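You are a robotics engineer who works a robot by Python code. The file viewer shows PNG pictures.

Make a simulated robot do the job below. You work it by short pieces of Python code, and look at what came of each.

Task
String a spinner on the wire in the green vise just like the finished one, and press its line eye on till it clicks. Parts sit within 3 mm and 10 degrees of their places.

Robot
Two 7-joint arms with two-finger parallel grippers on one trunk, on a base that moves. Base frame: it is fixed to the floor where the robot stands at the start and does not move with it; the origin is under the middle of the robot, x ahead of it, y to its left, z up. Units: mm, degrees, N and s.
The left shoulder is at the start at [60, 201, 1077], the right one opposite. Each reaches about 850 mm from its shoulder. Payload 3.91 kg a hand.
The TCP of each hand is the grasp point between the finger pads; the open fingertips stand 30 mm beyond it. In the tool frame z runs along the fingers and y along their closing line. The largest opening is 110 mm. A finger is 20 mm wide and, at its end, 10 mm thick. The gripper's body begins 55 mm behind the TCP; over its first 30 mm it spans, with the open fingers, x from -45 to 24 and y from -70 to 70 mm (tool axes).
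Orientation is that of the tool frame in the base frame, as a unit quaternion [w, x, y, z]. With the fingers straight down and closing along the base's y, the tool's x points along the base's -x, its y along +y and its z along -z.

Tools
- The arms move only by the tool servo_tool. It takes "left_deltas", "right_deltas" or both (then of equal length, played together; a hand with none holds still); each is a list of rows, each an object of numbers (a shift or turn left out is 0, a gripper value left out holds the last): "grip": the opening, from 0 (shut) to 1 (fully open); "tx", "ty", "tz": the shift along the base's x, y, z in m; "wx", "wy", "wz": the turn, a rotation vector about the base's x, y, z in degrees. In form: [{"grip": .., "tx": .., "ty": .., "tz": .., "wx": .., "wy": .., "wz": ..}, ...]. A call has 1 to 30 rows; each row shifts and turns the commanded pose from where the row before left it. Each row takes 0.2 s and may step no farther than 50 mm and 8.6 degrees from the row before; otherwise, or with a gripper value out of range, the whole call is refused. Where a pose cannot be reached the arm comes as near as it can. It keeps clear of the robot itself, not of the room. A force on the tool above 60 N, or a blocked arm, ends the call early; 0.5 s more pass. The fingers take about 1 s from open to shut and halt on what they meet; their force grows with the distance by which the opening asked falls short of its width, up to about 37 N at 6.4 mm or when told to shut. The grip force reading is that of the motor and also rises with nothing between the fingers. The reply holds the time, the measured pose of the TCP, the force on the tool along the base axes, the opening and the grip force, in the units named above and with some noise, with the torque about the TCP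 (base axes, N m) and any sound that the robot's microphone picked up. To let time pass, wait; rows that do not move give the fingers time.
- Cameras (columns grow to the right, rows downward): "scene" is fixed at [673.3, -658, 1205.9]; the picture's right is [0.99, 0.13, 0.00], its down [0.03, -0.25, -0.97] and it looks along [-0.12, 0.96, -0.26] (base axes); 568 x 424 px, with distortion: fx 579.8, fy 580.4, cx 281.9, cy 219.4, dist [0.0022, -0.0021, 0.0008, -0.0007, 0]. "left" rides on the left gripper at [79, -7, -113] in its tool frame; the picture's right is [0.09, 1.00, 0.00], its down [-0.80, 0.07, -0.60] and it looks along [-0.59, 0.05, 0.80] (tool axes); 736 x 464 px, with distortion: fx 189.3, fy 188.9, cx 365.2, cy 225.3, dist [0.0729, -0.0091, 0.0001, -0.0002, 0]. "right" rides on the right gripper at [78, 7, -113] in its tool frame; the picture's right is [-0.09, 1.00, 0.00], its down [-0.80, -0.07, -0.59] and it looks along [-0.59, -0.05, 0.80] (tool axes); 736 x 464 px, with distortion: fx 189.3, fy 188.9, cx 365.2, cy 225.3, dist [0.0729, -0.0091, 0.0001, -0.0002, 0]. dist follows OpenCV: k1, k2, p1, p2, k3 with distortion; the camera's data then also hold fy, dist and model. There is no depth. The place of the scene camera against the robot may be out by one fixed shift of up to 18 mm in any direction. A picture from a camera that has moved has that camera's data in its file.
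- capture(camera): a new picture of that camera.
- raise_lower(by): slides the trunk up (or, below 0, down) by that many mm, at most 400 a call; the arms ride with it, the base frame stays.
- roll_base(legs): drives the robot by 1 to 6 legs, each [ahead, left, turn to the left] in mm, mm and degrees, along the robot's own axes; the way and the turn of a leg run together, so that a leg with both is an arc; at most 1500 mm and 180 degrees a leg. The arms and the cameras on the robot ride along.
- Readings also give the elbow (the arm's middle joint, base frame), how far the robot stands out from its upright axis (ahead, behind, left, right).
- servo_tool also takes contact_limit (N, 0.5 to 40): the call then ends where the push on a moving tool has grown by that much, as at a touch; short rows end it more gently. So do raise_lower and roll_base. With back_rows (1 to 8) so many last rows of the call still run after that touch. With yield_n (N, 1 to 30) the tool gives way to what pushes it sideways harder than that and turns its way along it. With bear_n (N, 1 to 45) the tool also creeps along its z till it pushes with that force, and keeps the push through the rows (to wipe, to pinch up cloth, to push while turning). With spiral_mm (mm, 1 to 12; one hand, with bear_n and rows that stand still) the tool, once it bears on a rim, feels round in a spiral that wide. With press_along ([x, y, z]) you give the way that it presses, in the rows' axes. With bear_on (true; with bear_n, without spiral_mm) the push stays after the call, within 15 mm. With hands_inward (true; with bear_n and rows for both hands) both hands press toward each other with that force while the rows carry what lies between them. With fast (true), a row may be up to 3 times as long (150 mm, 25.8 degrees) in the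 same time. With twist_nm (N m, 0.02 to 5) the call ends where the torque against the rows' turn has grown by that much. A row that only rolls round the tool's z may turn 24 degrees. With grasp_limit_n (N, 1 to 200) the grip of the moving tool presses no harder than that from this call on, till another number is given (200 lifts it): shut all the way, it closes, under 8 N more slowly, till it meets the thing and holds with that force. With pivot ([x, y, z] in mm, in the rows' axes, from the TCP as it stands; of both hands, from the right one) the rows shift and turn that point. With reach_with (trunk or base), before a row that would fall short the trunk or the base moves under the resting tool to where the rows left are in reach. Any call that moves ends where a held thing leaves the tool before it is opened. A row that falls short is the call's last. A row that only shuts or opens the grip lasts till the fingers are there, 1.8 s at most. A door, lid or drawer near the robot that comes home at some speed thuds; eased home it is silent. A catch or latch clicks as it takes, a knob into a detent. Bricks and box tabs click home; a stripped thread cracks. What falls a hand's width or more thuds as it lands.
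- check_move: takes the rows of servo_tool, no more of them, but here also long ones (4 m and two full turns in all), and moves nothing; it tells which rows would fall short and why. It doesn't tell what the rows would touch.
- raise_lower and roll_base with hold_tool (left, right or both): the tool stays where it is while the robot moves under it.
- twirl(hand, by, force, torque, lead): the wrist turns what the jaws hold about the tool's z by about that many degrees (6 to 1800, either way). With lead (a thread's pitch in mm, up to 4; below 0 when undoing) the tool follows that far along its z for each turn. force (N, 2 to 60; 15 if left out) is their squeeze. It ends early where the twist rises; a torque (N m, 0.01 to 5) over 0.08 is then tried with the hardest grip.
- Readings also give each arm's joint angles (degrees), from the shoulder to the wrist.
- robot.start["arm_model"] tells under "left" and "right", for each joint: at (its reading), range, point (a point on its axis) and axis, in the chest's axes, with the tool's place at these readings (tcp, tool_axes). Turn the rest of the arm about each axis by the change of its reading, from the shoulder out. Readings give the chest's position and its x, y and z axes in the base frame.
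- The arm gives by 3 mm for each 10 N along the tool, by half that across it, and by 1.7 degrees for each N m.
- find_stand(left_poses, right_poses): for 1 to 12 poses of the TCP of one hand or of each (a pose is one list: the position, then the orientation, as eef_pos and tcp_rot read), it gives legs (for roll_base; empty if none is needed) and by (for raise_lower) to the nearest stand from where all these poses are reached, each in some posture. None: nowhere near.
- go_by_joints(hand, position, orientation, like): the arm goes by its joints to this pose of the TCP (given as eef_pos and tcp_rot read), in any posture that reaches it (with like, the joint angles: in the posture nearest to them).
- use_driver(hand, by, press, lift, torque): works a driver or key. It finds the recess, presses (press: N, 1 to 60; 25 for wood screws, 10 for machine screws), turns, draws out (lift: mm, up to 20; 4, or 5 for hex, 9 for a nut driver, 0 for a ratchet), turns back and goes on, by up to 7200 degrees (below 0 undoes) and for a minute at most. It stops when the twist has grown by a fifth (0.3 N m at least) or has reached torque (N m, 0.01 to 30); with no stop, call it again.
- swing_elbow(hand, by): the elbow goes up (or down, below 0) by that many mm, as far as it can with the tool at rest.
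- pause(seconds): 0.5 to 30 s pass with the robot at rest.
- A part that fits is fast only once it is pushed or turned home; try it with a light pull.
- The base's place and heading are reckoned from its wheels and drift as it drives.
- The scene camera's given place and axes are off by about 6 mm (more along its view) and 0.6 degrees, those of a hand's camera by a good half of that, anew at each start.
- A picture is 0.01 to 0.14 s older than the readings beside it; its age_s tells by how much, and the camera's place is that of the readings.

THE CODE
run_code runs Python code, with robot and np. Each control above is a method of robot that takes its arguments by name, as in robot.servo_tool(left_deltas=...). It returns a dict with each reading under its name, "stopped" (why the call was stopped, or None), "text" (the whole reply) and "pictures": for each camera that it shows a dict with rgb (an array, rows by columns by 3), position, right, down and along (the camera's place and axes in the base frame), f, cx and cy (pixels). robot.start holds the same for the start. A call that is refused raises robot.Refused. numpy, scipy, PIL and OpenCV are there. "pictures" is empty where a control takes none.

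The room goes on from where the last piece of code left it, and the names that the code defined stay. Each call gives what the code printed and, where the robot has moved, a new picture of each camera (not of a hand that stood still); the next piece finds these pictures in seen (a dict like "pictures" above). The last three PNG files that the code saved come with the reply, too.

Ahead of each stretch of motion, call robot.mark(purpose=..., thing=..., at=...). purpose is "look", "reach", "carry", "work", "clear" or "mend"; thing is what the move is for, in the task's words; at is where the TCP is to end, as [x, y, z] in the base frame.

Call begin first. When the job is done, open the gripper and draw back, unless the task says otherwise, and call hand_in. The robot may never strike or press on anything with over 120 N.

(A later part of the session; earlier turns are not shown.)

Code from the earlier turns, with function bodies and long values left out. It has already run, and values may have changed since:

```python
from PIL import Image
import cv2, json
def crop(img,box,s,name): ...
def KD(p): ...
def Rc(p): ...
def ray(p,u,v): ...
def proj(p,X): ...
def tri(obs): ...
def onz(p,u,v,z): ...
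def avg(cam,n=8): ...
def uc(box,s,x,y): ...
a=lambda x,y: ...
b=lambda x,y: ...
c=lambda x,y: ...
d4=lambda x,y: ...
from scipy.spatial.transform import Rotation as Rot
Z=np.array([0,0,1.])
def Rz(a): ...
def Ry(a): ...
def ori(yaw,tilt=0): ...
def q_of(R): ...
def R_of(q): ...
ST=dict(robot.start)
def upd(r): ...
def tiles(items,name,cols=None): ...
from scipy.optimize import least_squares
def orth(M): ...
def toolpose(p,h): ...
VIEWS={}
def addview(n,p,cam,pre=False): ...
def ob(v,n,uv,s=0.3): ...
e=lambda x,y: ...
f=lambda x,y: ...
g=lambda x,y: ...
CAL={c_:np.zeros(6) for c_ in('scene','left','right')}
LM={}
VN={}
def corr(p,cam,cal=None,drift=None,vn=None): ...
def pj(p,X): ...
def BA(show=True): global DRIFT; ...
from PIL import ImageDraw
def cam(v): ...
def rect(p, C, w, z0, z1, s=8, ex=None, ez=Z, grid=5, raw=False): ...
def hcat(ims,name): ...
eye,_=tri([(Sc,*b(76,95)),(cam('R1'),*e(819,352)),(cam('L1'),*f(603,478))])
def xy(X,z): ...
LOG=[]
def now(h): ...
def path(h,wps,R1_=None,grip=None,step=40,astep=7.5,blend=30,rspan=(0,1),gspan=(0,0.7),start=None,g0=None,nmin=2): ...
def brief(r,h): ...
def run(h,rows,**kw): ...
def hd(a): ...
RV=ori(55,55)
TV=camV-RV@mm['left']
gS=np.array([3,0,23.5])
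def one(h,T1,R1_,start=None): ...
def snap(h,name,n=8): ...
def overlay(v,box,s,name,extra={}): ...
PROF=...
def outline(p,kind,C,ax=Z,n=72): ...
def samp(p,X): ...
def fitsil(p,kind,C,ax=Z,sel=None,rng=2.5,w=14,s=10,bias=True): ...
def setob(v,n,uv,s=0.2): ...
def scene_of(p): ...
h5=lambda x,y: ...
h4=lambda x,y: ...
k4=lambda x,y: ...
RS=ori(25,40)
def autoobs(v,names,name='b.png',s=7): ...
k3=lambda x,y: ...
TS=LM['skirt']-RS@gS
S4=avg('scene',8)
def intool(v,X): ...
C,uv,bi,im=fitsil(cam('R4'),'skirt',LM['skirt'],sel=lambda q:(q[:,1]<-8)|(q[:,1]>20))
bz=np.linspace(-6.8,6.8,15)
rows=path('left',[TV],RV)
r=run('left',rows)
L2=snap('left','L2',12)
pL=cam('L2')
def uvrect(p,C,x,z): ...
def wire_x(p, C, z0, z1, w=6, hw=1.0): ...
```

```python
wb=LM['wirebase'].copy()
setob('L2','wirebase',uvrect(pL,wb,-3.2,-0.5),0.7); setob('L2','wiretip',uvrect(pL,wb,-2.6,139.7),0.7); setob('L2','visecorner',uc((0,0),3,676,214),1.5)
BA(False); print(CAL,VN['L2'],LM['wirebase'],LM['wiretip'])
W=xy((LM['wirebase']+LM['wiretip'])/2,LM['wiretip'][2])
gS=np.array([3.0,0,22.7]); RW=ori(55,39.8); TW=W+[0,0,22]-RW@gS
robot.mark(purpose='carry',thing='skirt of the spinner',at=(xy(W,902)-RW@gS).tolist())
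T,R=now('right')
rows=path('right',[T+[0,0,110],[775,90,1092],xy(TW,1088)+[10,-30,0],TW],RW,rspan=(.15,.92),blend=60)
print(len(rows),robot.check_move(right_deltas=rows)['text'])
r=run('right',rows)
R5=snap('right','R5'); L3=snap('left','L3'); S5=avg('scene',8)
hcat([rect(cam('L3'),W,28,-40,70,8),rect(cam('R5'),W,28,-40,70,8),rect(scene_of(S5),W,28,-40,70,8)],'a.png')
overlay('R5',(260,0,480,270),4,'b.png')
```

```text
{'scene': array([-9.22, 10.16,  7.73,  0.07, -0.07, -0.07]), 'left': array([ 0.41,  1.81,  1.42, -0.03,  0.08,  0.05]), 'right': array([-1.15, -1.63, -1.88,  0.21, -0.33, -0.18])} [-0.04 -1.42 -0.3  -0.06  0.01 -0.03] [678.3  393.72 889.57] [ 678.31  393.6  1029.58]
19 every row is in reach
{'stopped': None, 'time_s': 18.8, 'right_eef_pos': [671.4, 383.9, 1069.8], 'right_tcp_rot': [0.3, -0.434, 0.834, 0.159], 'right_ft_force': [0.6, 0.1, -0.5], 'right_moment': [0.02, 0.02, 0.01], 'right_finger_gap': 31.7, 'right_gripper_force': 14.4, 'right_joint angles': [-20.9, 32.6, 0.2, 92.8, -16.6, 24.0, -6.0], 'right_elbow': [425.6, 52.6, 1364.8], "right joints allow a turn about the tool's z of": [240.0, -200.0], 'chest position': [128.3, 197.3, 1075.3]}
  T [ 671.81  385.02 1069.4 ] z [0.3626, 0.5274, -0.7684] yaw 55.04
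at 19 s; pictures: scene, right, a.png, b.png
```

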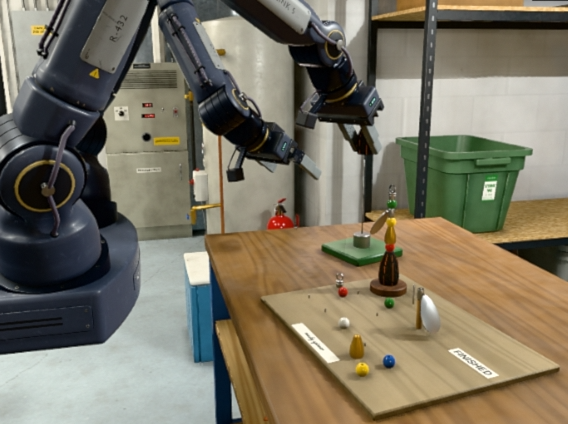

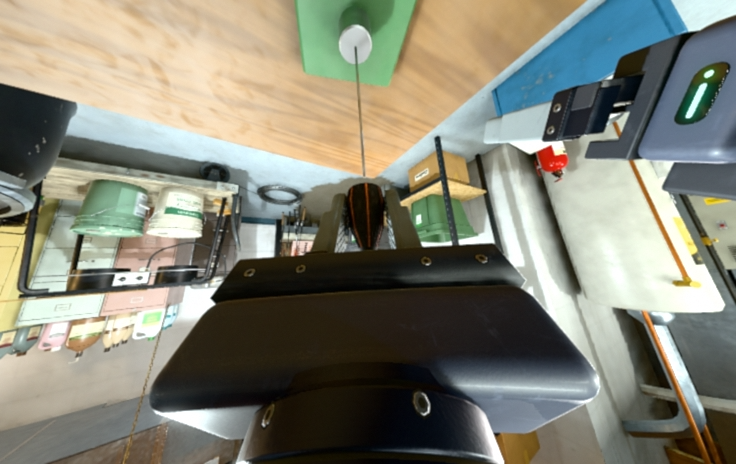

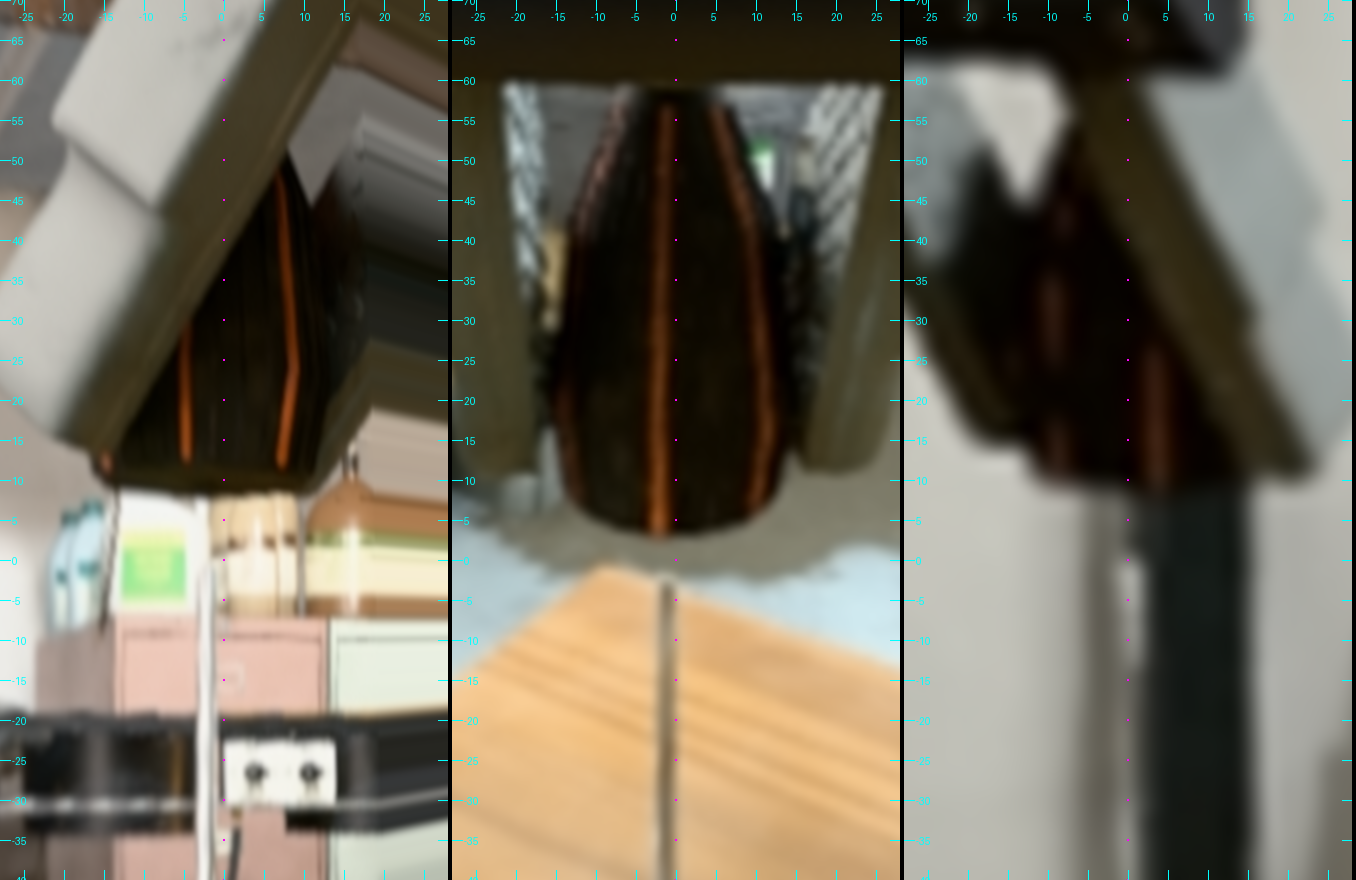

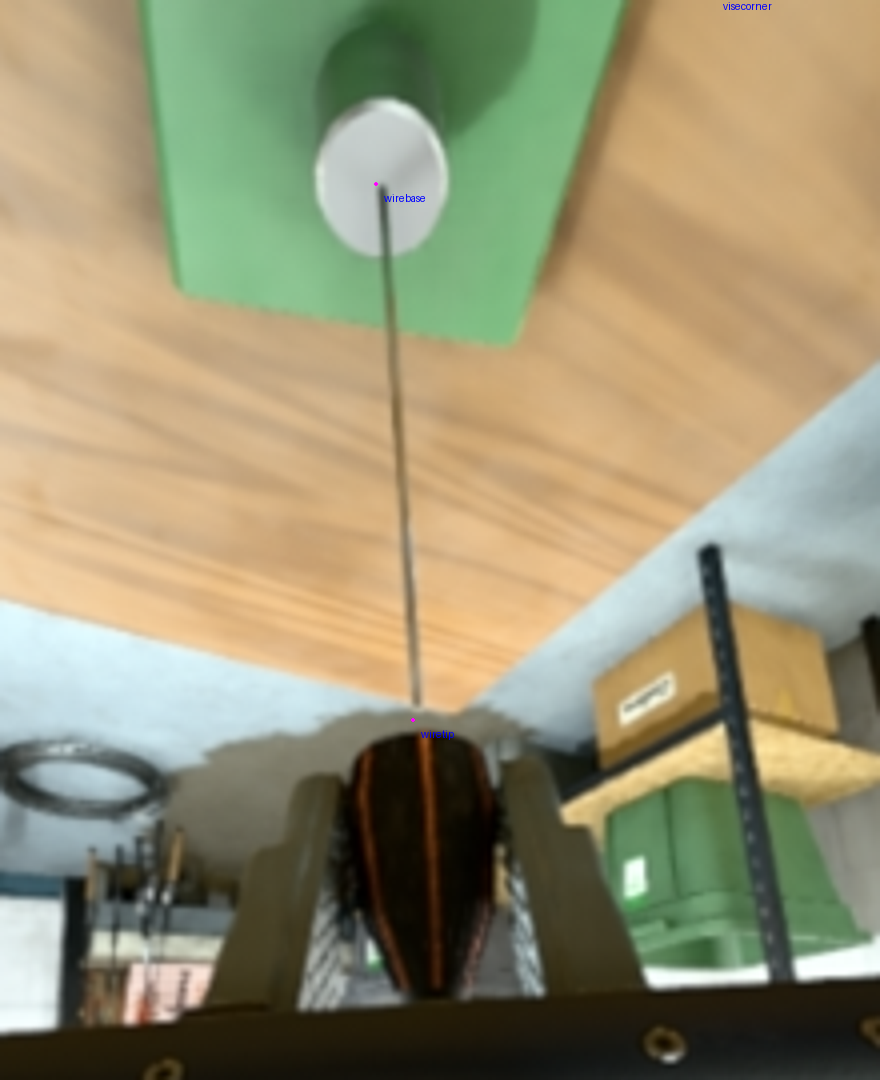

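```python
def gam(im,g_=0.55): return Image.fromarray((255*(np.array(im)/255.)**g_).astype(np.uint8))
pL=cam('L3'); pR=cam('R5'); pS=scene_of(S5)
print(L3['position'],L2['position'])
for n,p in(('L',pL),('R',pR),('S',pS)):
    print(n,[(z0,)+tuple(map(float,wire_x(p,W,z0,z1))) for z0,z1 in((-135,-125),(-115,-100),(-52,-42),(-28,-20),(-16,-8))])
T,R=now('right'); C0=T+R@gS
def lat(p,X,C=None):
    C=W if C is None else C
    d=C-p['position']; ex=np.cross(d,Z); ex/=np.linalg.norm(ex); n_=np.cross(Z,ex); o=p['position']; Y=o+(X-o)*((C-o)@n_)/((X-o)@n_); return (Y-C)@ex,(Y-C)[2],ex
ims=[]
for p,sel in((pL,lambda q:q[:,1]<-8.5),(pR,lambda q:q[:,1]<-9),(pS,lambda q:(q[:,1]<-8)&(q[:,0]<0))):
    C,uv,bi,im=fitsil(p,'skirt',C0,sel=sel,rng=3,bias=p is not pS); print(lat(p,C),bi); ims.append(gam(im))
hcat(ims,'b.png')
hcat([gam(rect(pL,W,18,-12,22,20)),gam(rect(pR,W,18,-12,22,20))],'a.png')
```

```text
[ 452.   380.1 1000.1] [ 451.3  378.3 1000.3]
L [(-135, -2.5, 2.3, 23.9), (-115, -2.45, 2.4, 19.8), (-52, -2.65, 1.6, 23.1), (-28, -2.0, 2.5, 32.0), (-16, -2.35, 1.6, 12.1)]
R [(-135, -1.55, 2.0, 13.4), (-115, -1.4, 2.3, 5.2), (-52, -1.15, 1.8, 8.3), (-28, -1.15, 2.0, 9.7), (-16, -1.1, 2.1, 6.9)]
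S [(-135, 1.0, 2.5, 4.5), (-115, 1.6, 2.5, 2.3), (-52, 2.15, 1.6, 4.7), (-28, 1.45, 1.6, 3.8), (-16, 2.15, 1.6, 4.7)]
code15:28: RuntimeWarning: divide by zero encountered in divide
  I=samp(p,C+Q[...,:1]*ex+Q[...,1:]*ey); G=np.linalg.norm(np.gradient(I,axis=1),axis=2); k=G.argmax(1); off=t[k]; gw=G.max(1)*((k>0)&(k<len(t)-1)); gw=np.sqrt(np.minimum(gw/np.percentile(gw,60),1))
code15:28: RuntimeWarning: invalid value encountered in divide
  I=samp(p,C+Q[...,:1]*ex+Q[...,1:]*ey); G=np.linalg.norm(np.gradient(I,axis=1),axis=2); k=G.argmax(1); off=t[k]; gw=G.max(1)*((k>0)&(k<len(t)-1)); gw=np.sqrt(np.minimum(gw/np.percentile(gw,60),1))
Traceback (most recent call last):
  File "code21", line 13, in <module>
    C,uv,bi,im=fitsil(p,'skirt',C0,sel=sel,rng=3,bias=p is not pS); print(lat(p,C),bi); ims.append(gam(im))
               ~~~~~~^^^^^^^^^^^^^^^^^^^^^^^^^^^^^^^^^^^^^^^^^^^^^
  File "code15", line 29, in fitsil
    sol=least_squares(lambda x:np.r_[gw*(nr@x[:2]+x[2]-off),x[2]*(0.3 if bias else 30)],np.zeros(3),loss='cauchy',f_scale=max(.15,.25*D/p['f'])).x
        ~~~~~~~~~~~~~^^^^^^^^^^^^^^^^^^^^^^^^^^^^^^^^^^^^^^^^^^^^^^^^^^^^^^^^^^^^^^^^^^^^^^^^^^^^^^^^^^^^^^^^^^^^^^^^^^^^^^^^^^^^^^^^^^^^^^^^^^^
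ValueError: Residuals are not finite in the initial point.
at 19 s; pictures: none, as the robot has not moved
```

```python
def shift(p,q,box):
    A=p['rgbf'][box[1]:box[3],box[0]:box[2]].mean(2).astype(np.float32); B=q['rgbf'][box[1]:box[3],box[0]:box[2]].mean(2).astype(np.float32)
    return cv2.findTransformECC(A,B,np.eye(2,3,dtype=np.float32),cv2.MOTION_TRANSLATION,(3,200,1e-7),None,1)[1][:,2]
print(shift(L2,L3,(60,2,135,70)),shift(L2,L3,(95,100,200,220)),shift(L2,L3,(480,130,700,300)))
ims=[]
for p,sel,dx in((pL,lambda q:q[:,1]<-8.5,-2.5),(pR,lambda q:q[:,1]<-9,-.5)):
    C,uv,bi,im=fitsil(p,'skirt',xy(W,W[2]+21.5)+dx*lat(p,W)[2],sel=sel,rng=2.5); print(lat(p,C),bi); ims.append(gam(im))
hcat(ims,'b.png')
hcat([gam(rect(pL,W,18,-12,22,20)),gam(rect(pR,W,18,-12,22,20))],'a.png')
print(LOG)
```

```text
[-3.07 -1.13] [-0.13  0.07] [-0.05  0.28]
Traceback (most recent call last):
  File "code22", line 8, in <module>
    C,uv,bi,im=fitsil(p,'skirt',xy(W,W[2]+21.5)+dx*lat(p,W)[2],sel=sel,rng=2.5); print(lat(p,C),bi); ims.append(gam(im))
               ~~~~~~^^^^^^^^^^^^^^^^^^^^^^^^^^^^^^^^^^^^^^^^^^^^^^^^^^^^^^^^^^
  File "code15", line 29, in fitsil
    sol=least_squares(lambda x:np.r_[gw*(nr@x[:2]+x[2]-off),x[2]*(0.3 if bias else 30)],np.zeros(3),loss='cauchy',f_scale=max(.15,.25*D/p['f'])).x
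        ~~~~~~~~~~~~~^^^^^^^^^^^^^^^^^^^^^^^^^^^^^^^^^^^^^^^^^^^^^^^^^^^^^^^^^^^^^^^^^^^^^^^^^^^^^^^^^^^^^^^^^^^^^^^^^^^^^^^^^^^^^^^^^^^^^^^^^^^
ValueError: Residuals are not finite in the initial point.
at 19 s; pictures: none, as the robot has not moved
```

```python
def fitsil(p,kind,C,ax=Z,sel=None,rng=2.5,w=14,s=10,bias=True):
    C=np.array(C,float)
    for it,rg in enumerate([rng,rng*.7,rng*.55]):
        q,nr,ex,ey,D=outline(p,kind,C,ax,n=120)
        if sel is not None: m=sel(q); q=q[m]; nr=nr[m]
        t=np.arange(-rg,rg+.01,.05); Q=q[:,None,:]+t[None,:,None]*nr[:,None,:]
        I=samp(p,C+Q[...,:1]*ex+Q[...,1:]*ey); G=np.linalg.norm(np.gradient(I,axis=1),axis=2); k=G.argmax(1); off=t[k]; gw=G.max(1)*((k>0)&(k<len(t)-1)); gw=np.sqrt(np.minimum(gw/(1e-6+np.percentile(G.max(1),50)),1))
        sol=least_squares(lambda x:np.r_[gw*(nr@x[:2]+(x[2] if bias else 0)-off),x[2]*.3],np.zeros(3),bounds=([-9,-9,-.6],[9,9,.6]),loss='soft_l1' if it==0 else 'cauchy',f_scale=max(.15,.25*D/p['f'])).x
        E=q+off[:,None]*nr-sol[:2]; C=C+sol[0]*ex+sol[1]*ey
    q0=outline(p,kind,C,ax)[0]; z0=int(q0[:,1].min()-6); z1=int(q0[:,1].max()+7); w=max(w,int(np.abs(q0[:,0]).max()+6))
    im=rect(p,C,w,z0,z1,s,ex=ex,ez=ey); dr=ImageDraw.Draw(im)
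    for (x,y),(x2,y2) in zip(q,E): dr.point([((x+w)*s,(z1-y)*s)],fill=(255,255,255)); dr.ellipse([(x2+w)*s-1,(z1-y2)*s-1,(x2+w)*s+1,(z1-y2)*s+1],fill=(255,0,255))
    return C,pj(p,C),sol[2],im
hcat([gam(rect(pL,W,18,-12,22,20)),gam(rect(pR,W,18,-12,22,20))],'a.png')
PROF['skirt']=np.array([[12.9,-12],[15.7,0],[12.8,22],[6.2,40.]])
ims=[]
for p,sel,dx in((pL,lambda q:q[:,1]<-8.5,-2.5),(pR,lambda q:q[:,1]<-9,-.5)):
    C,uv,bi,im=fitsil(p,'skirt',xy(W,W[2]+22)+dx*lat(p,W)[2],sel=sel,rng=3,bias=False); print(lat(p,C),bi); ims.append(gam(im))
hcat(ims,'b.png')
print(LOG)
```

```text
(np.float64(-2.9970360668134064), np.float64(21.811958850985093), array([ 0.05, -1.  ,  0.  ])) 0.0
(np.float64(-0.39290358074488796), np.float64(21.347545657638875), array([ 0.79, -0.61,  0.  ])) 0.0
[('right', array([-1.6 , -0.28, -0.  ])), ('right', array([-0.16, -0.42,  0.84])), ('right', array([-1.14, -0.48, -0.44])), ('right', array([-0.53,  0.76, -0.21])), ('left', array([-1.04, -0.18,  0.1 ])), ('right', array([ 0.63, -0.3 , -1.05]))]
at 19 s; pictures: a.png, b.png
```

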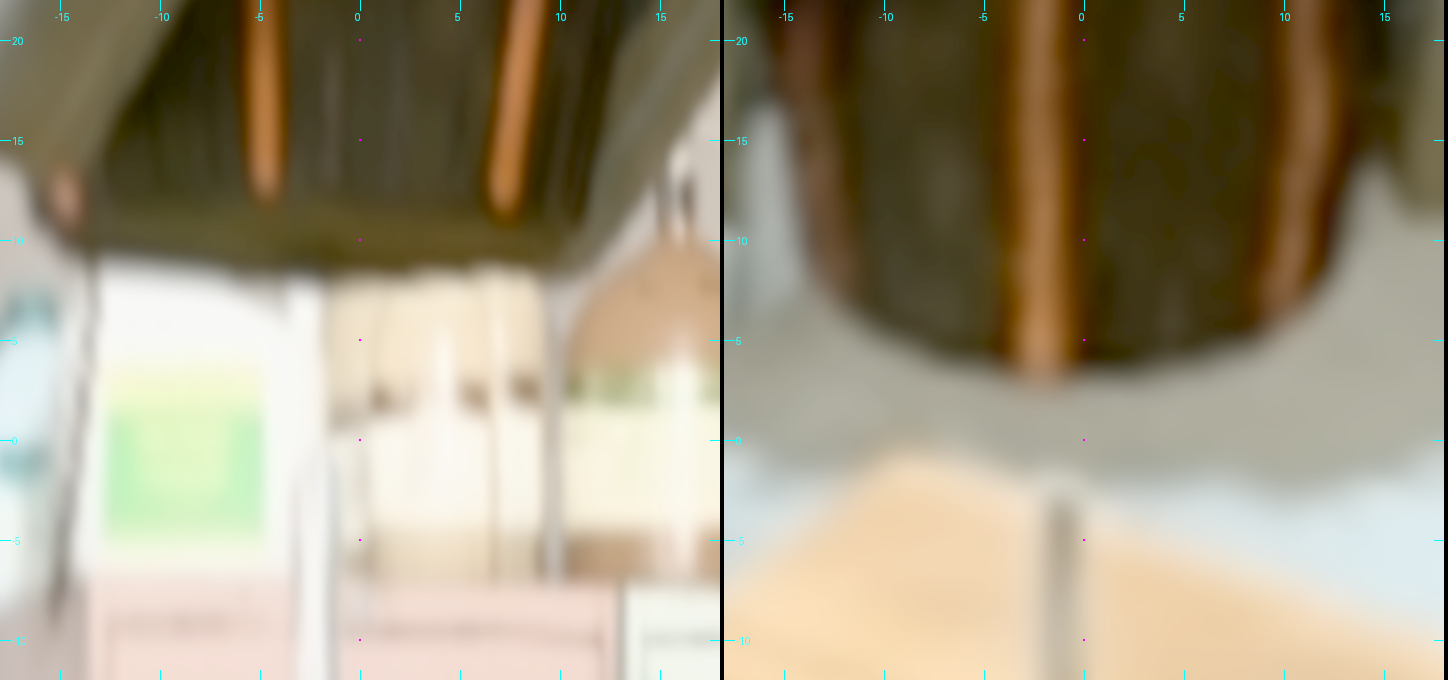

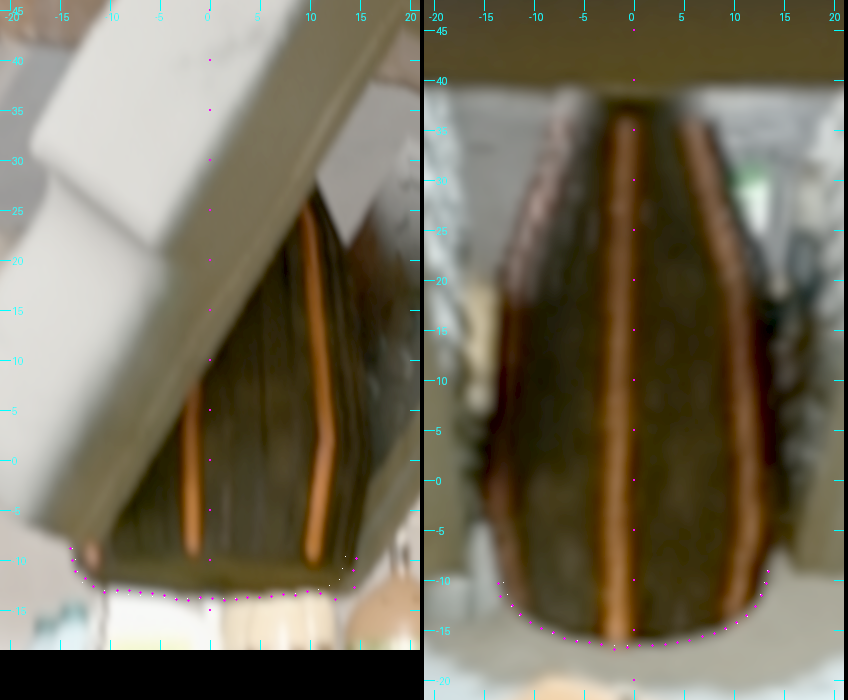

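```python
def lin(d,n,**k): return [dict(tx=float(d[0])/n/1000,ty=float(d[1])/n/1000,tz=float(d[2])/n/1000,**k) for i in range(n)]
def look(n=8):
    global pL,pR,pS
    pL=corr(avg('left',n),'left'); pR=corr(avg('right',n),'right'); pS=corr(avg('scene',n),'scene')
def wires(zs=((-135,-125),(-115,-100),(-52,-42),(-28,-20),(-16,-8))):
    for n,p in(('L',pL),('R',pR)): print(n,[(z0,)+tuple(map(float,wire_x(p,W,z0,z1))) for z0,z1 in zs])
r=run('right',lin([-0.9,-0.05,-7],3)); look(); wires()
hcat([gam(rect(pL,W,18,-16,18,20)),gam(rect(pR,W,18,-16,18,20))],'a.png'); gam(rect(pS,W,18,-16,18,15)).save('b.png')
```

```text
{'stopped': None, 'time_s': 19.7, 'right_eef_pos': [669.1, 384.1, 1063.0], 'right_tcp_rot': [0.301, -0.434, 0.834, 0.16], 'right_ft_force': [-0.2, 0.7, 0.4], 'right_moment': [0.03, 0.0, 0.0], 'right_finger_gap': 31.7, 'right_gripper_force': 14.0, 'right_joint angles': [-21.0, 33.0, -0.1, 93.5, -16.8, 22.7, -5.6], 'right_elbow': [425.2, 54.5, 1365.1], "right joints allow a turn about the tool's z of": [240.0, -200.0], 'chest position': [128.4, 197.4, 1075.3]}
  T [ 670.25  386.11 1062.36] z [0.3648, 0.5276, -0.7672] yaw 55.02
L [(-135, -2.55, 2.2, 22.8), (-115, -2.5, 2.3, 19.7), (-52, -2.75, 1.6, 22.7), (-28, -2.1, 2.5, 30.7), (-16, -2.35, 1.6, 11.4)]
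R [(-135, -1.9, 2.1, 11.3), (-115, -1.9, 1.9, 5.6), (-52, -1.8, 2.1, 8.5), (-28, -1.95, 1.8, 9.5), (-16, -1.95, 1.8, 8.5)]
at 20 s; pictures: scene, right, a.png, b.png
```

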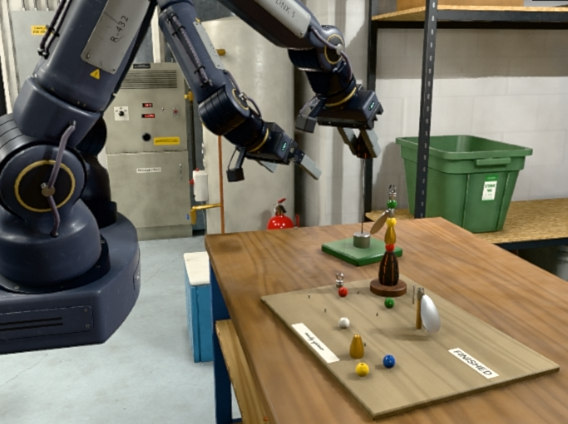

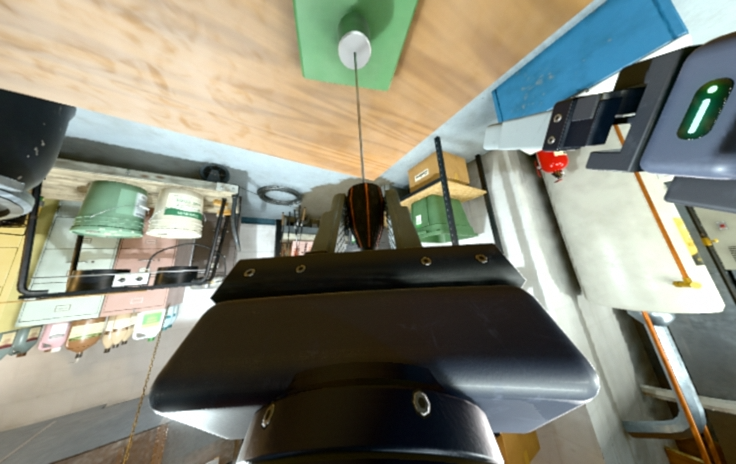

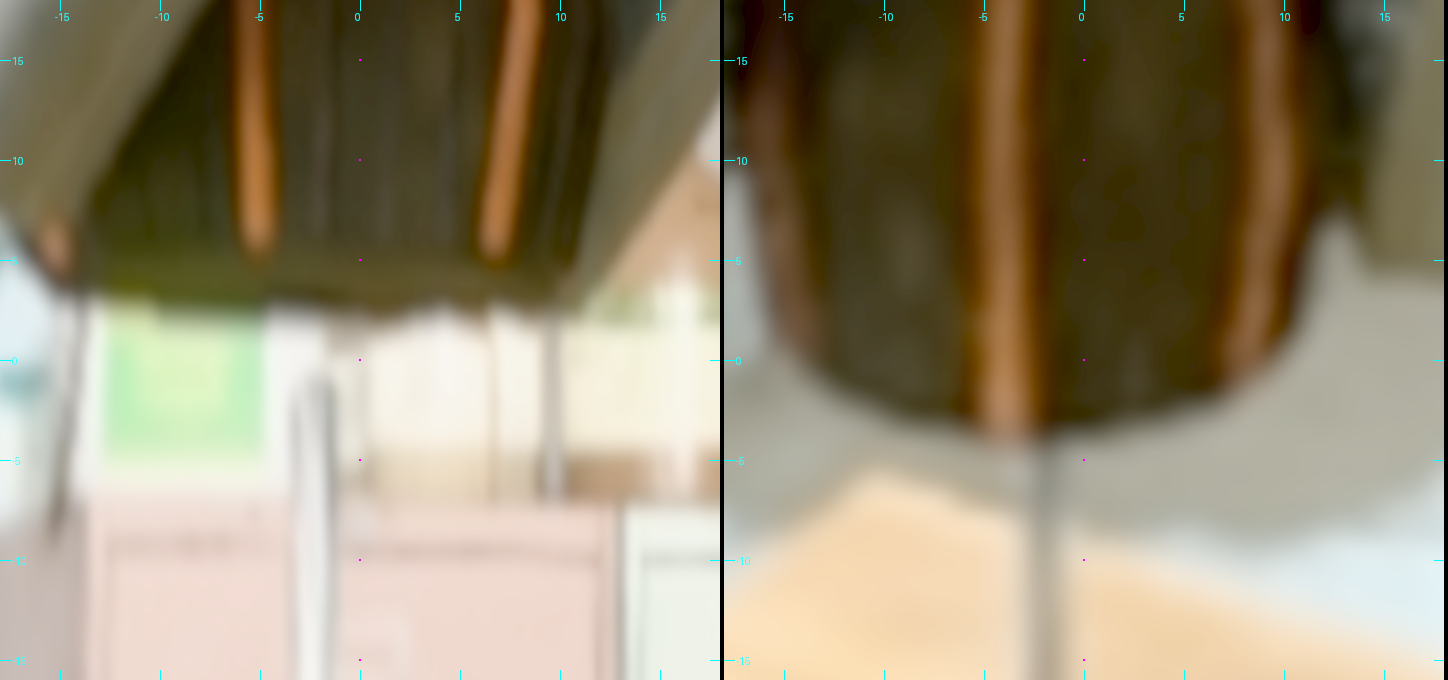

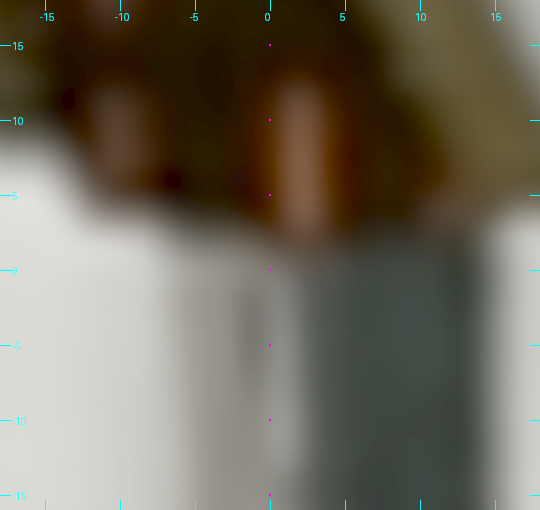

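```python
r=run('right',lin([0,-0.35,-1],1)+lin([0,0,-6],6)+lin([0,0,-10],5),contact_limit=2.5); look(); wires(((-135,-125),(-115,-100),(-52,-42),(-28,-20)))
hcat([gam(rect(pL,W,22,-45,50,10)),gam(rect(pR,W,22,-45,50,10)),gam(rect(pS,W,22,-45,50,10))],'a.png')
```

```text
{'stopped': None, 'time_s': 22.5, 'right_eef_pos': [671.0, 385.1, 1045.0], 'right_tcp_rot': [0.302, -0.434, 0.834, 0.159], 'right_ft_force': [-0.9, -0.2, 0.1], 'right_moment': [0.0, -0.01, 0.0], 'right_finger_gap': 31.7, 'right_gripper_force': 14.6, 'right_joint angles': [-20.5, 34.4, -0.6, 94.9, -17.1, 19.8, -5.6], 'right_elbow': [431.0, 64.6, 1361.3], "right joints allow a turn about the tool's z of": [240.0, -200.0], 'chest position': [128.4, 197.4, 1075.3]}
  T [ 671.35  385.26 1045.1 ] z [0.3636, 0.5274, -0.7679] yaw 54.98
L [(-135, -2.55, 2.2, 23.1), (-115, -2.5, 2.3, 19.1), (-52, -2.75, 1.6, 23.5), (-28, -2.0, 2.5, 27.8)]
R [(-135, -0.95, 2.0, 11.7), (-115, -0.7, 2.1, 5.3), (-52, -0.6, 1.9, 9.3), (-28, -0.65, 2.0, 10.1)]
at 23 s; pictures: scene, right, a.png
```

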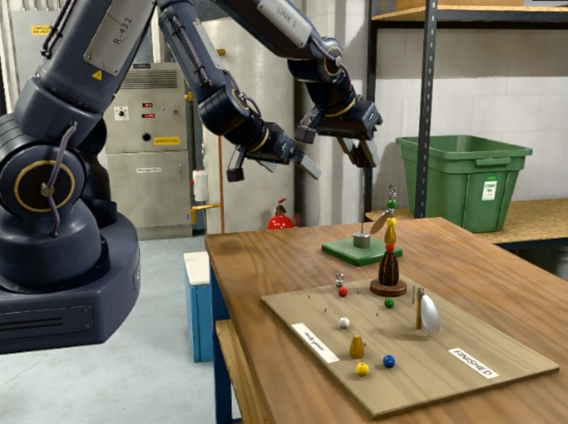

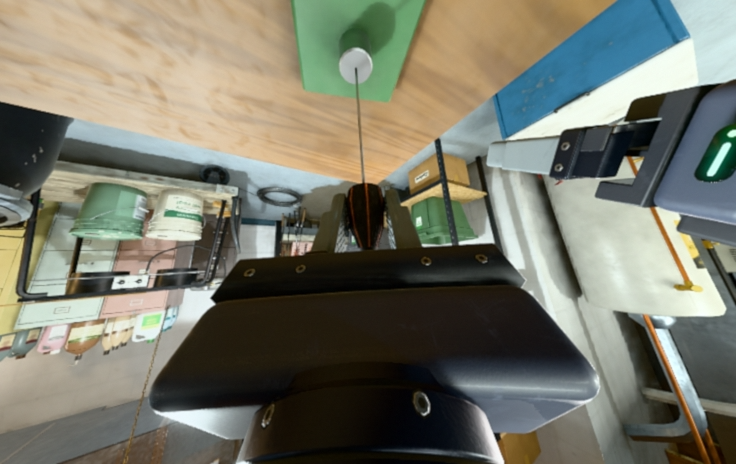

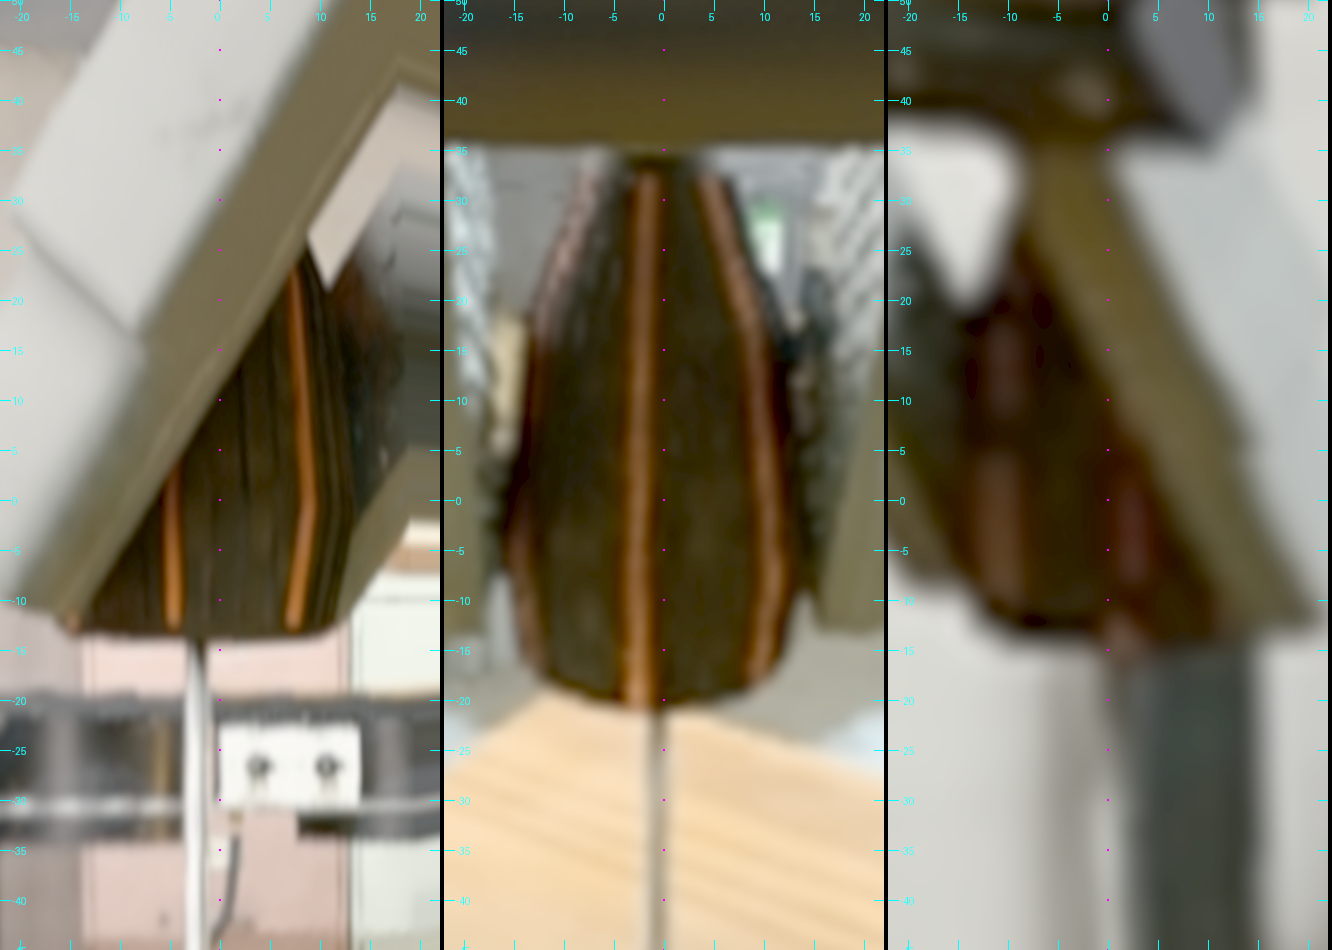

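```python
r=run('right',lin([-0.2,0.3,-124.5],25),contact_limit=4); look()
hcat([gam(rect(pL,W,50,-160,20,5),.7),gam(rect(pR,W,40,-160,20,5),.7),gam(rect(pS,W,50,-160,20,5),.7)],'a.png')
```

```text
{'stopped': "stopped in row 22 (right hand): the force on the tool changed by as much as was asked; the commanded pose now lies on the row's line, as far along as the tool got", 'time_s': 27.4, 'right_eef_pos': [670.4, 384.2, 945.7], 'right_tcp_rot': [0.301, -0.434, 0.834, 0.159], 'right_ft_force': [1.1, -0.2, -0.6], 'right_moment': [-0.02, -0.04, 0.01], 'right_finger_gap': 31.7, 'right_gripper_force': 14.2, 'right_joint angles': [-18.7, 44.8, -4.1, 99.2, -18.5, 4.4, -5.6], 'right_elbow': [467.9, 100.8, 1326.1], "right joints allow a turn about the tool's z of": [260.0, -220.0], 'chest position': [128.5, 197.4, 1075.3], 'stopped in row 22 (right hand)': "the force on the tool changed by as much as was asked; the commanded pose now lies on the row's line, as far along as the tool got"}
  T [669.5  383.81 945.41] z [0.364, 0.5278, -0.7674] yaw 55.10
at 27 s; pictures: scene, right, a.png
```

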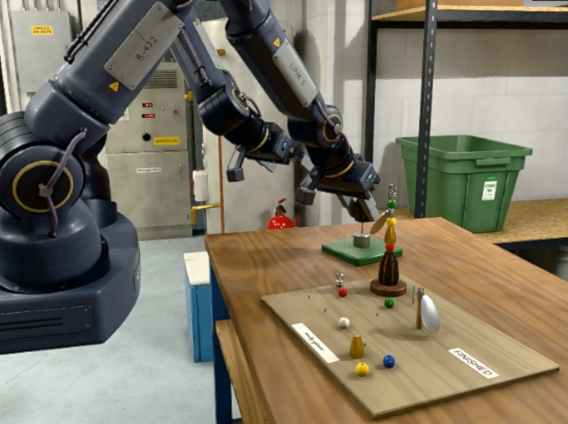

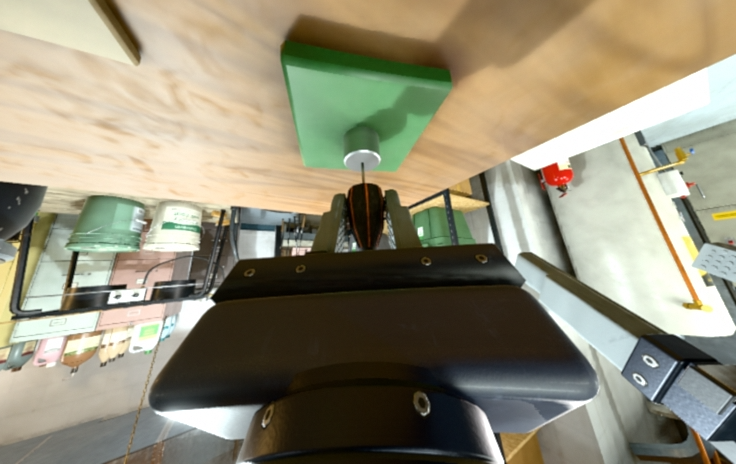

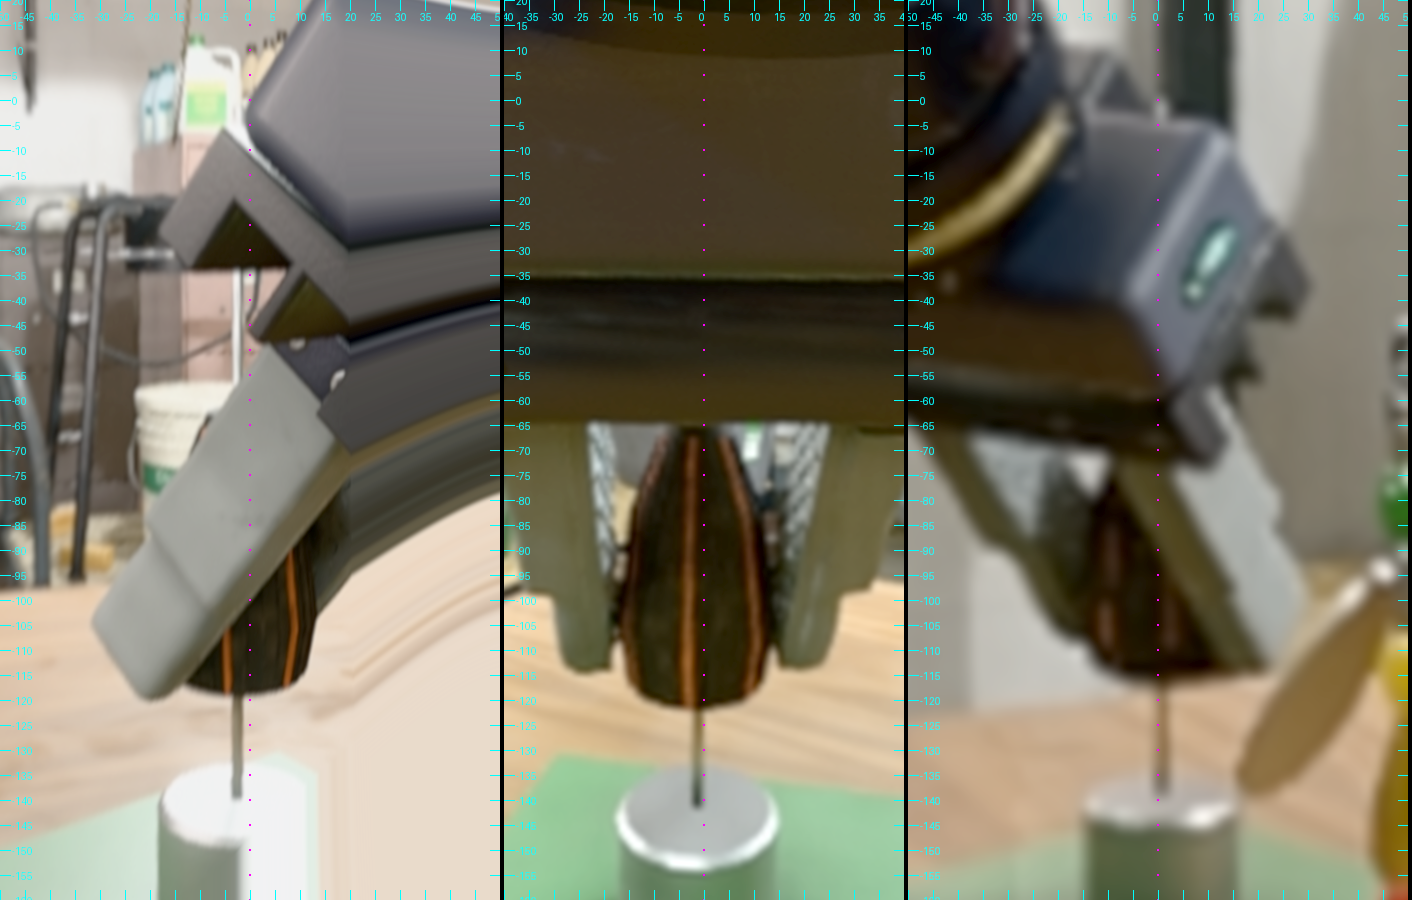

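```python
def seg(A,B,r0,r1=None,n=12):
    r1=r0 if r1 is None else r1
    return [(np.array(A,float)+(np.array(B,float)-A)*t,r0+(r1-r0)*t) for t in np.linspace(0,1,n)]
F=LM['fgreen']; LM['eye']=xy(eye+[0.8,0.3,0],862.8)
OBST={'finished':seg(xy(F,920),xy(F,1020),8.5)+seg(xy(F,880),xy(F,905),16)+[(xy(F,863)+22*hd(a_),7) for a_ in range(0,360,30)],
 'fblade':[(xy(F,985-37*t)+(8+30*t)*hd(137)+s_*12*np.sqrt(max(0,1-(2*t-1)**2))*hd(47),2.5) for t in np.linspace(0,1,9) for s_ in(-1,0,1)],
 'wire':seg(xy(W,890),W,1.5,n=30),'post':seg(xy(LM['clevtop'],858),LM['clevtop'],4)+seg(LM['clevtop']+8*hd(-70)-[0,0,5],LM['clevtop']+32*hd(-70)-[0,0,34],5,11),
 'eye':seg(LM['eye'],LM['eye']+[0,0,12],6,n=3),'brass':seg(LM['brass'],LM['brass']+[0,0,17],8.5,4,n=4),'pin':seg([762,150,858],[762,150,886],1.5)}
for n in('red','green','white','blue','yellow'): OBST[n]=[(LM[n],7.2)]
def clear(rows,skip=(),gap=None,start=None,carry=None):
    T,R=start or now('right'); gap=gap or ST['right_finger_gap']; out={}
    B=[((-45,-70,-100),(24,70,-55)),((-40,-40,-240),(40,40,-100)),((35,-15,-150),(105,29,-104))]
    for s_ in(-1,1):
        for x,th_,z0,z1 in((10,10,0,30),(12,19,-55,0)):
            ys=sorted([s_*gap/2,s_*(gap/2+th_)]); B.append(((-x,ys[0],z0),(x,ys[1],z1)))
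    if carry: B.append(carry)
    B=np.array(B,float)
    for i,row in enumerate(rows):
        for k in range(4):
            T=T+250*np.array([row.get(q,0) for q in('tx','ty','tz')]); R=Rot.from_rotvec([row.get(q,0)/4 for q in('wx','wy','wz')],degrees=True).as_matrix()@R
            for n,o in OBST.items():
                if n in skip: continue
                X=(np.array([x for x,_ in o])-T)@R; rr=np.array([r_ for _,r_ in o])
                d=(np.linalg.norm(np.maximum(0,np.maximum(B[:,None,0]-X,X-B[:,None,1])),axis=2)-rr).min()
                if d<out.get(n,(40,))[0]: out[n]=(round(float(d),1),i)
    print('clearance',out,'rows',len(rows)); return out
T,R=now('right')
robot.mark(purpose='clear',thing='skirt of the spinner',at=(T-60*R[:,2]).tolist())
r=run('right',[{'grip':0.41}]); look(4)
hcat([gam(rect(pL,W,50,-160,20,5),.7),gam(rect(pR,W,40,-160,20,5),.7),gam(rect(pS,W,50,-160,20,5),.7)],'a.png')
RB=ori(42,10); gB=np.array([3,0,26.2]); TB=LM['red']-RB@gB
rows=path('right',[T-75*R[:,2],[612,240,1005],TB-28*RB[:,2]-8*hd(42)+[0,0,25],TB-22*RB[:,2]],RB,grip=0.23,rspan=(.2,.85),gspan=(.35,1),blend=45)
clear(rows,gap=45); print(robot.check_move(right_deltas=rows)['text'])
```

```text
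{'stopped': None, 'time_s': 28.6, 'right_eef_pos': [670.0, 384.3, 946.6], 'right_tcp_rot': [0.299, -0.435, 0.834, 0.159], 'right_ft_force': [0.7, -0.8, 0.0], 'right_mean force': [0.44, -0.15, -0.32], 'right_moment': [0.01, 0.0, 0.01], 'right_finger_gap': 45.5, 'right_gripper_force': 0.1, 'right_joint angles': [-18.8, 44.6, -4.1, 99.4, -18.5, 4.4, -5.6], 'right_elbow': [465.2, 95.6, 1328.4], "right joints allow a turn about the tool's z of": [270.0, -220.0], 'chest position': [128.4, 197.5, 1075.3]}
  T [668.21 384.67 945.42] z [0.3633, 0.5277, -0.7678] yaw 55.07
clearance {'wire': (13.6, 0), 'fblade': (25.9, 10), 'finished': (31.1, 7), 'eye': (8.2, 10), 'red': (21.7, 10), 'green': (38.9, 10)} rows 11
every row is in reach
at 29 s; pictures: scene, right, a.png
```

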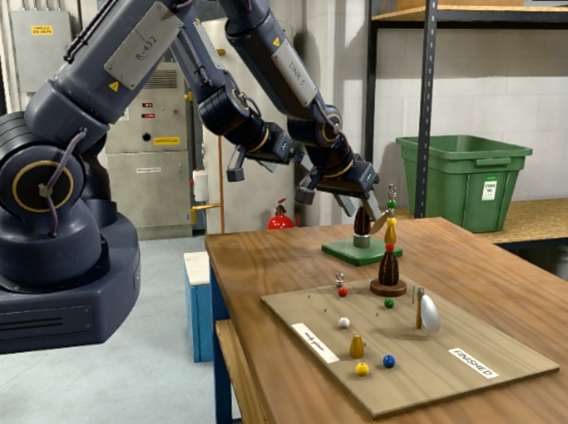

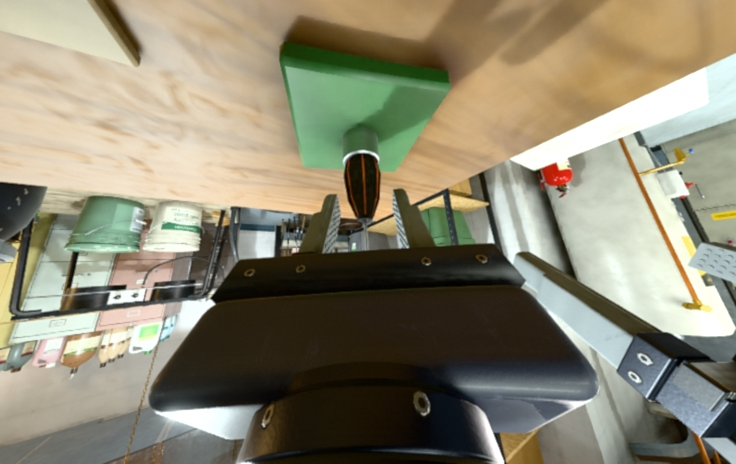

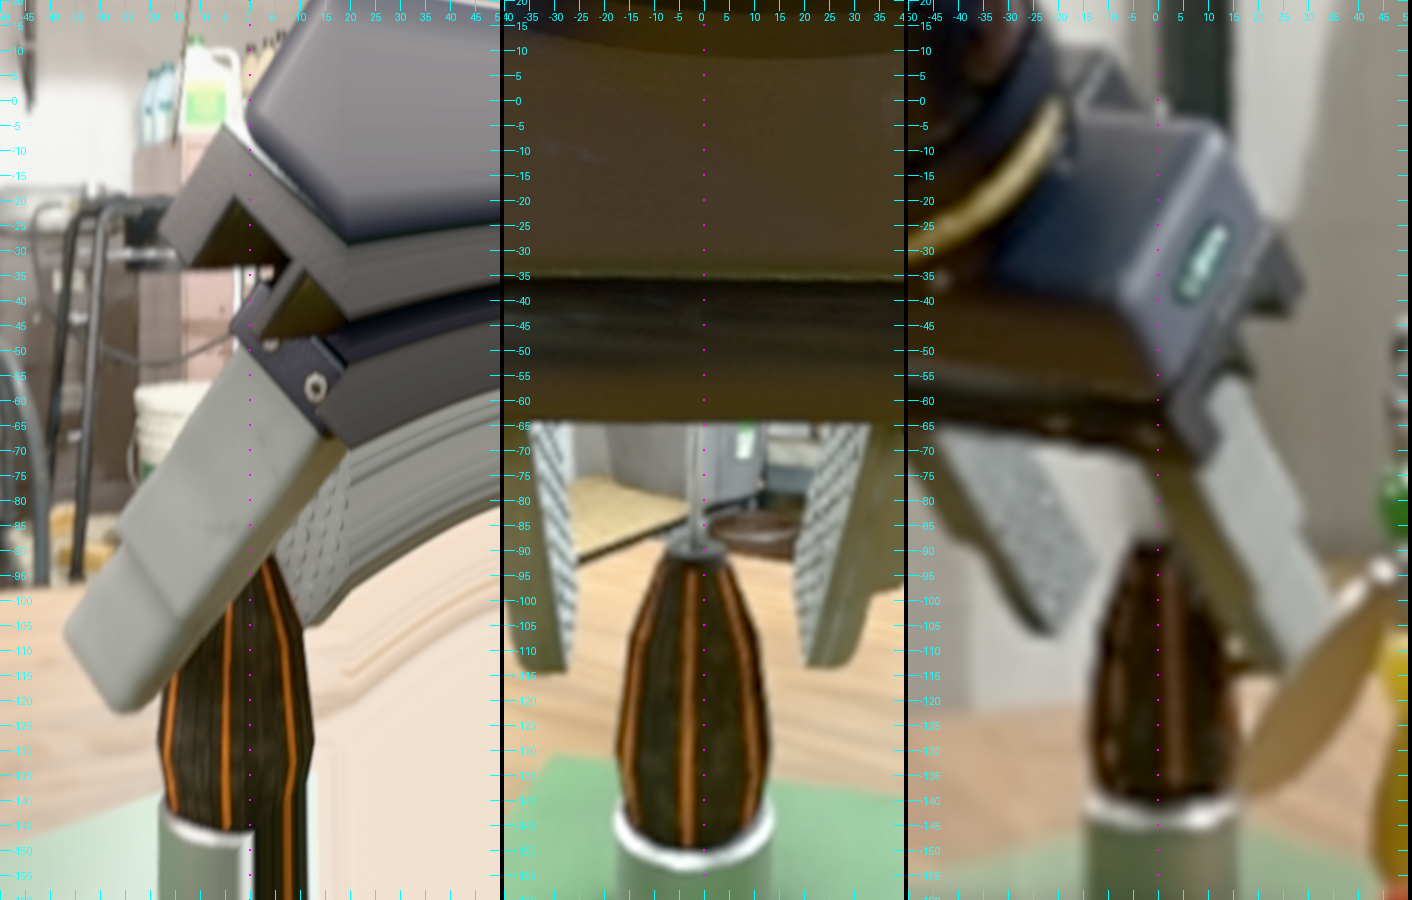

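```python
robot.mark(purpose='reach',thing='red bead',at=TB.tolist())
rows=path('right',[T-75*R[:,2],[612,240,1005],TB-28*RB[:,2]-8*hd(42)+[0,0,25],TB-22*RB[:,2]],RB,grip=0.22,rspan=(.2,.85),gspan=(.35,1),blend=45,step=30)
r=run('right',rows)
R6=snap('right','R6'); S6=avg('scene',8)
overlay('R6',(200,60,520,270),4,'a.png')
autoobs('R6',['red','green'],s=14)
crop(S6['rgb'],(300,220,420,330),8,'c.png')
```

```text
{'stopped': None, 'time_s': 31.7, 'right_eef_pos': [649.8, 160.8, 912.0], 'right_tcp_rot': [0.081, -0.357, 0.93, 0.028], 'right_ft_force': [-0.3, 0.1, 0.3], 'right_moment': [0.01, 0.01, -0.02], 'right_finger_gap': 23.2, 'right_gripper_force': 0.2, 'right_joint angles': [-7.7, 33.1, -12.2, 107.5, -18.8, 31.1, -9.8], 'right_elbow': [449.7, 24.0, 1351.0], "right joints allow a turn about the tool's z of": [250.0, -190.0], 'chest position': [128.4, 197.0, 1075.3]}
  T [648.68 160.17 911.92] z [0.1336, 0.1118, -0.9847] yaw 41.95
R6 red [-1.58 -0.48 -1.09] [368.05 185.83] -0.44
R6 green [-1.12 -0.12 -1.16] [303.02 213.28] -0.16
at 32 s; pictures: scene, right, a.png, b.png, c.png
```

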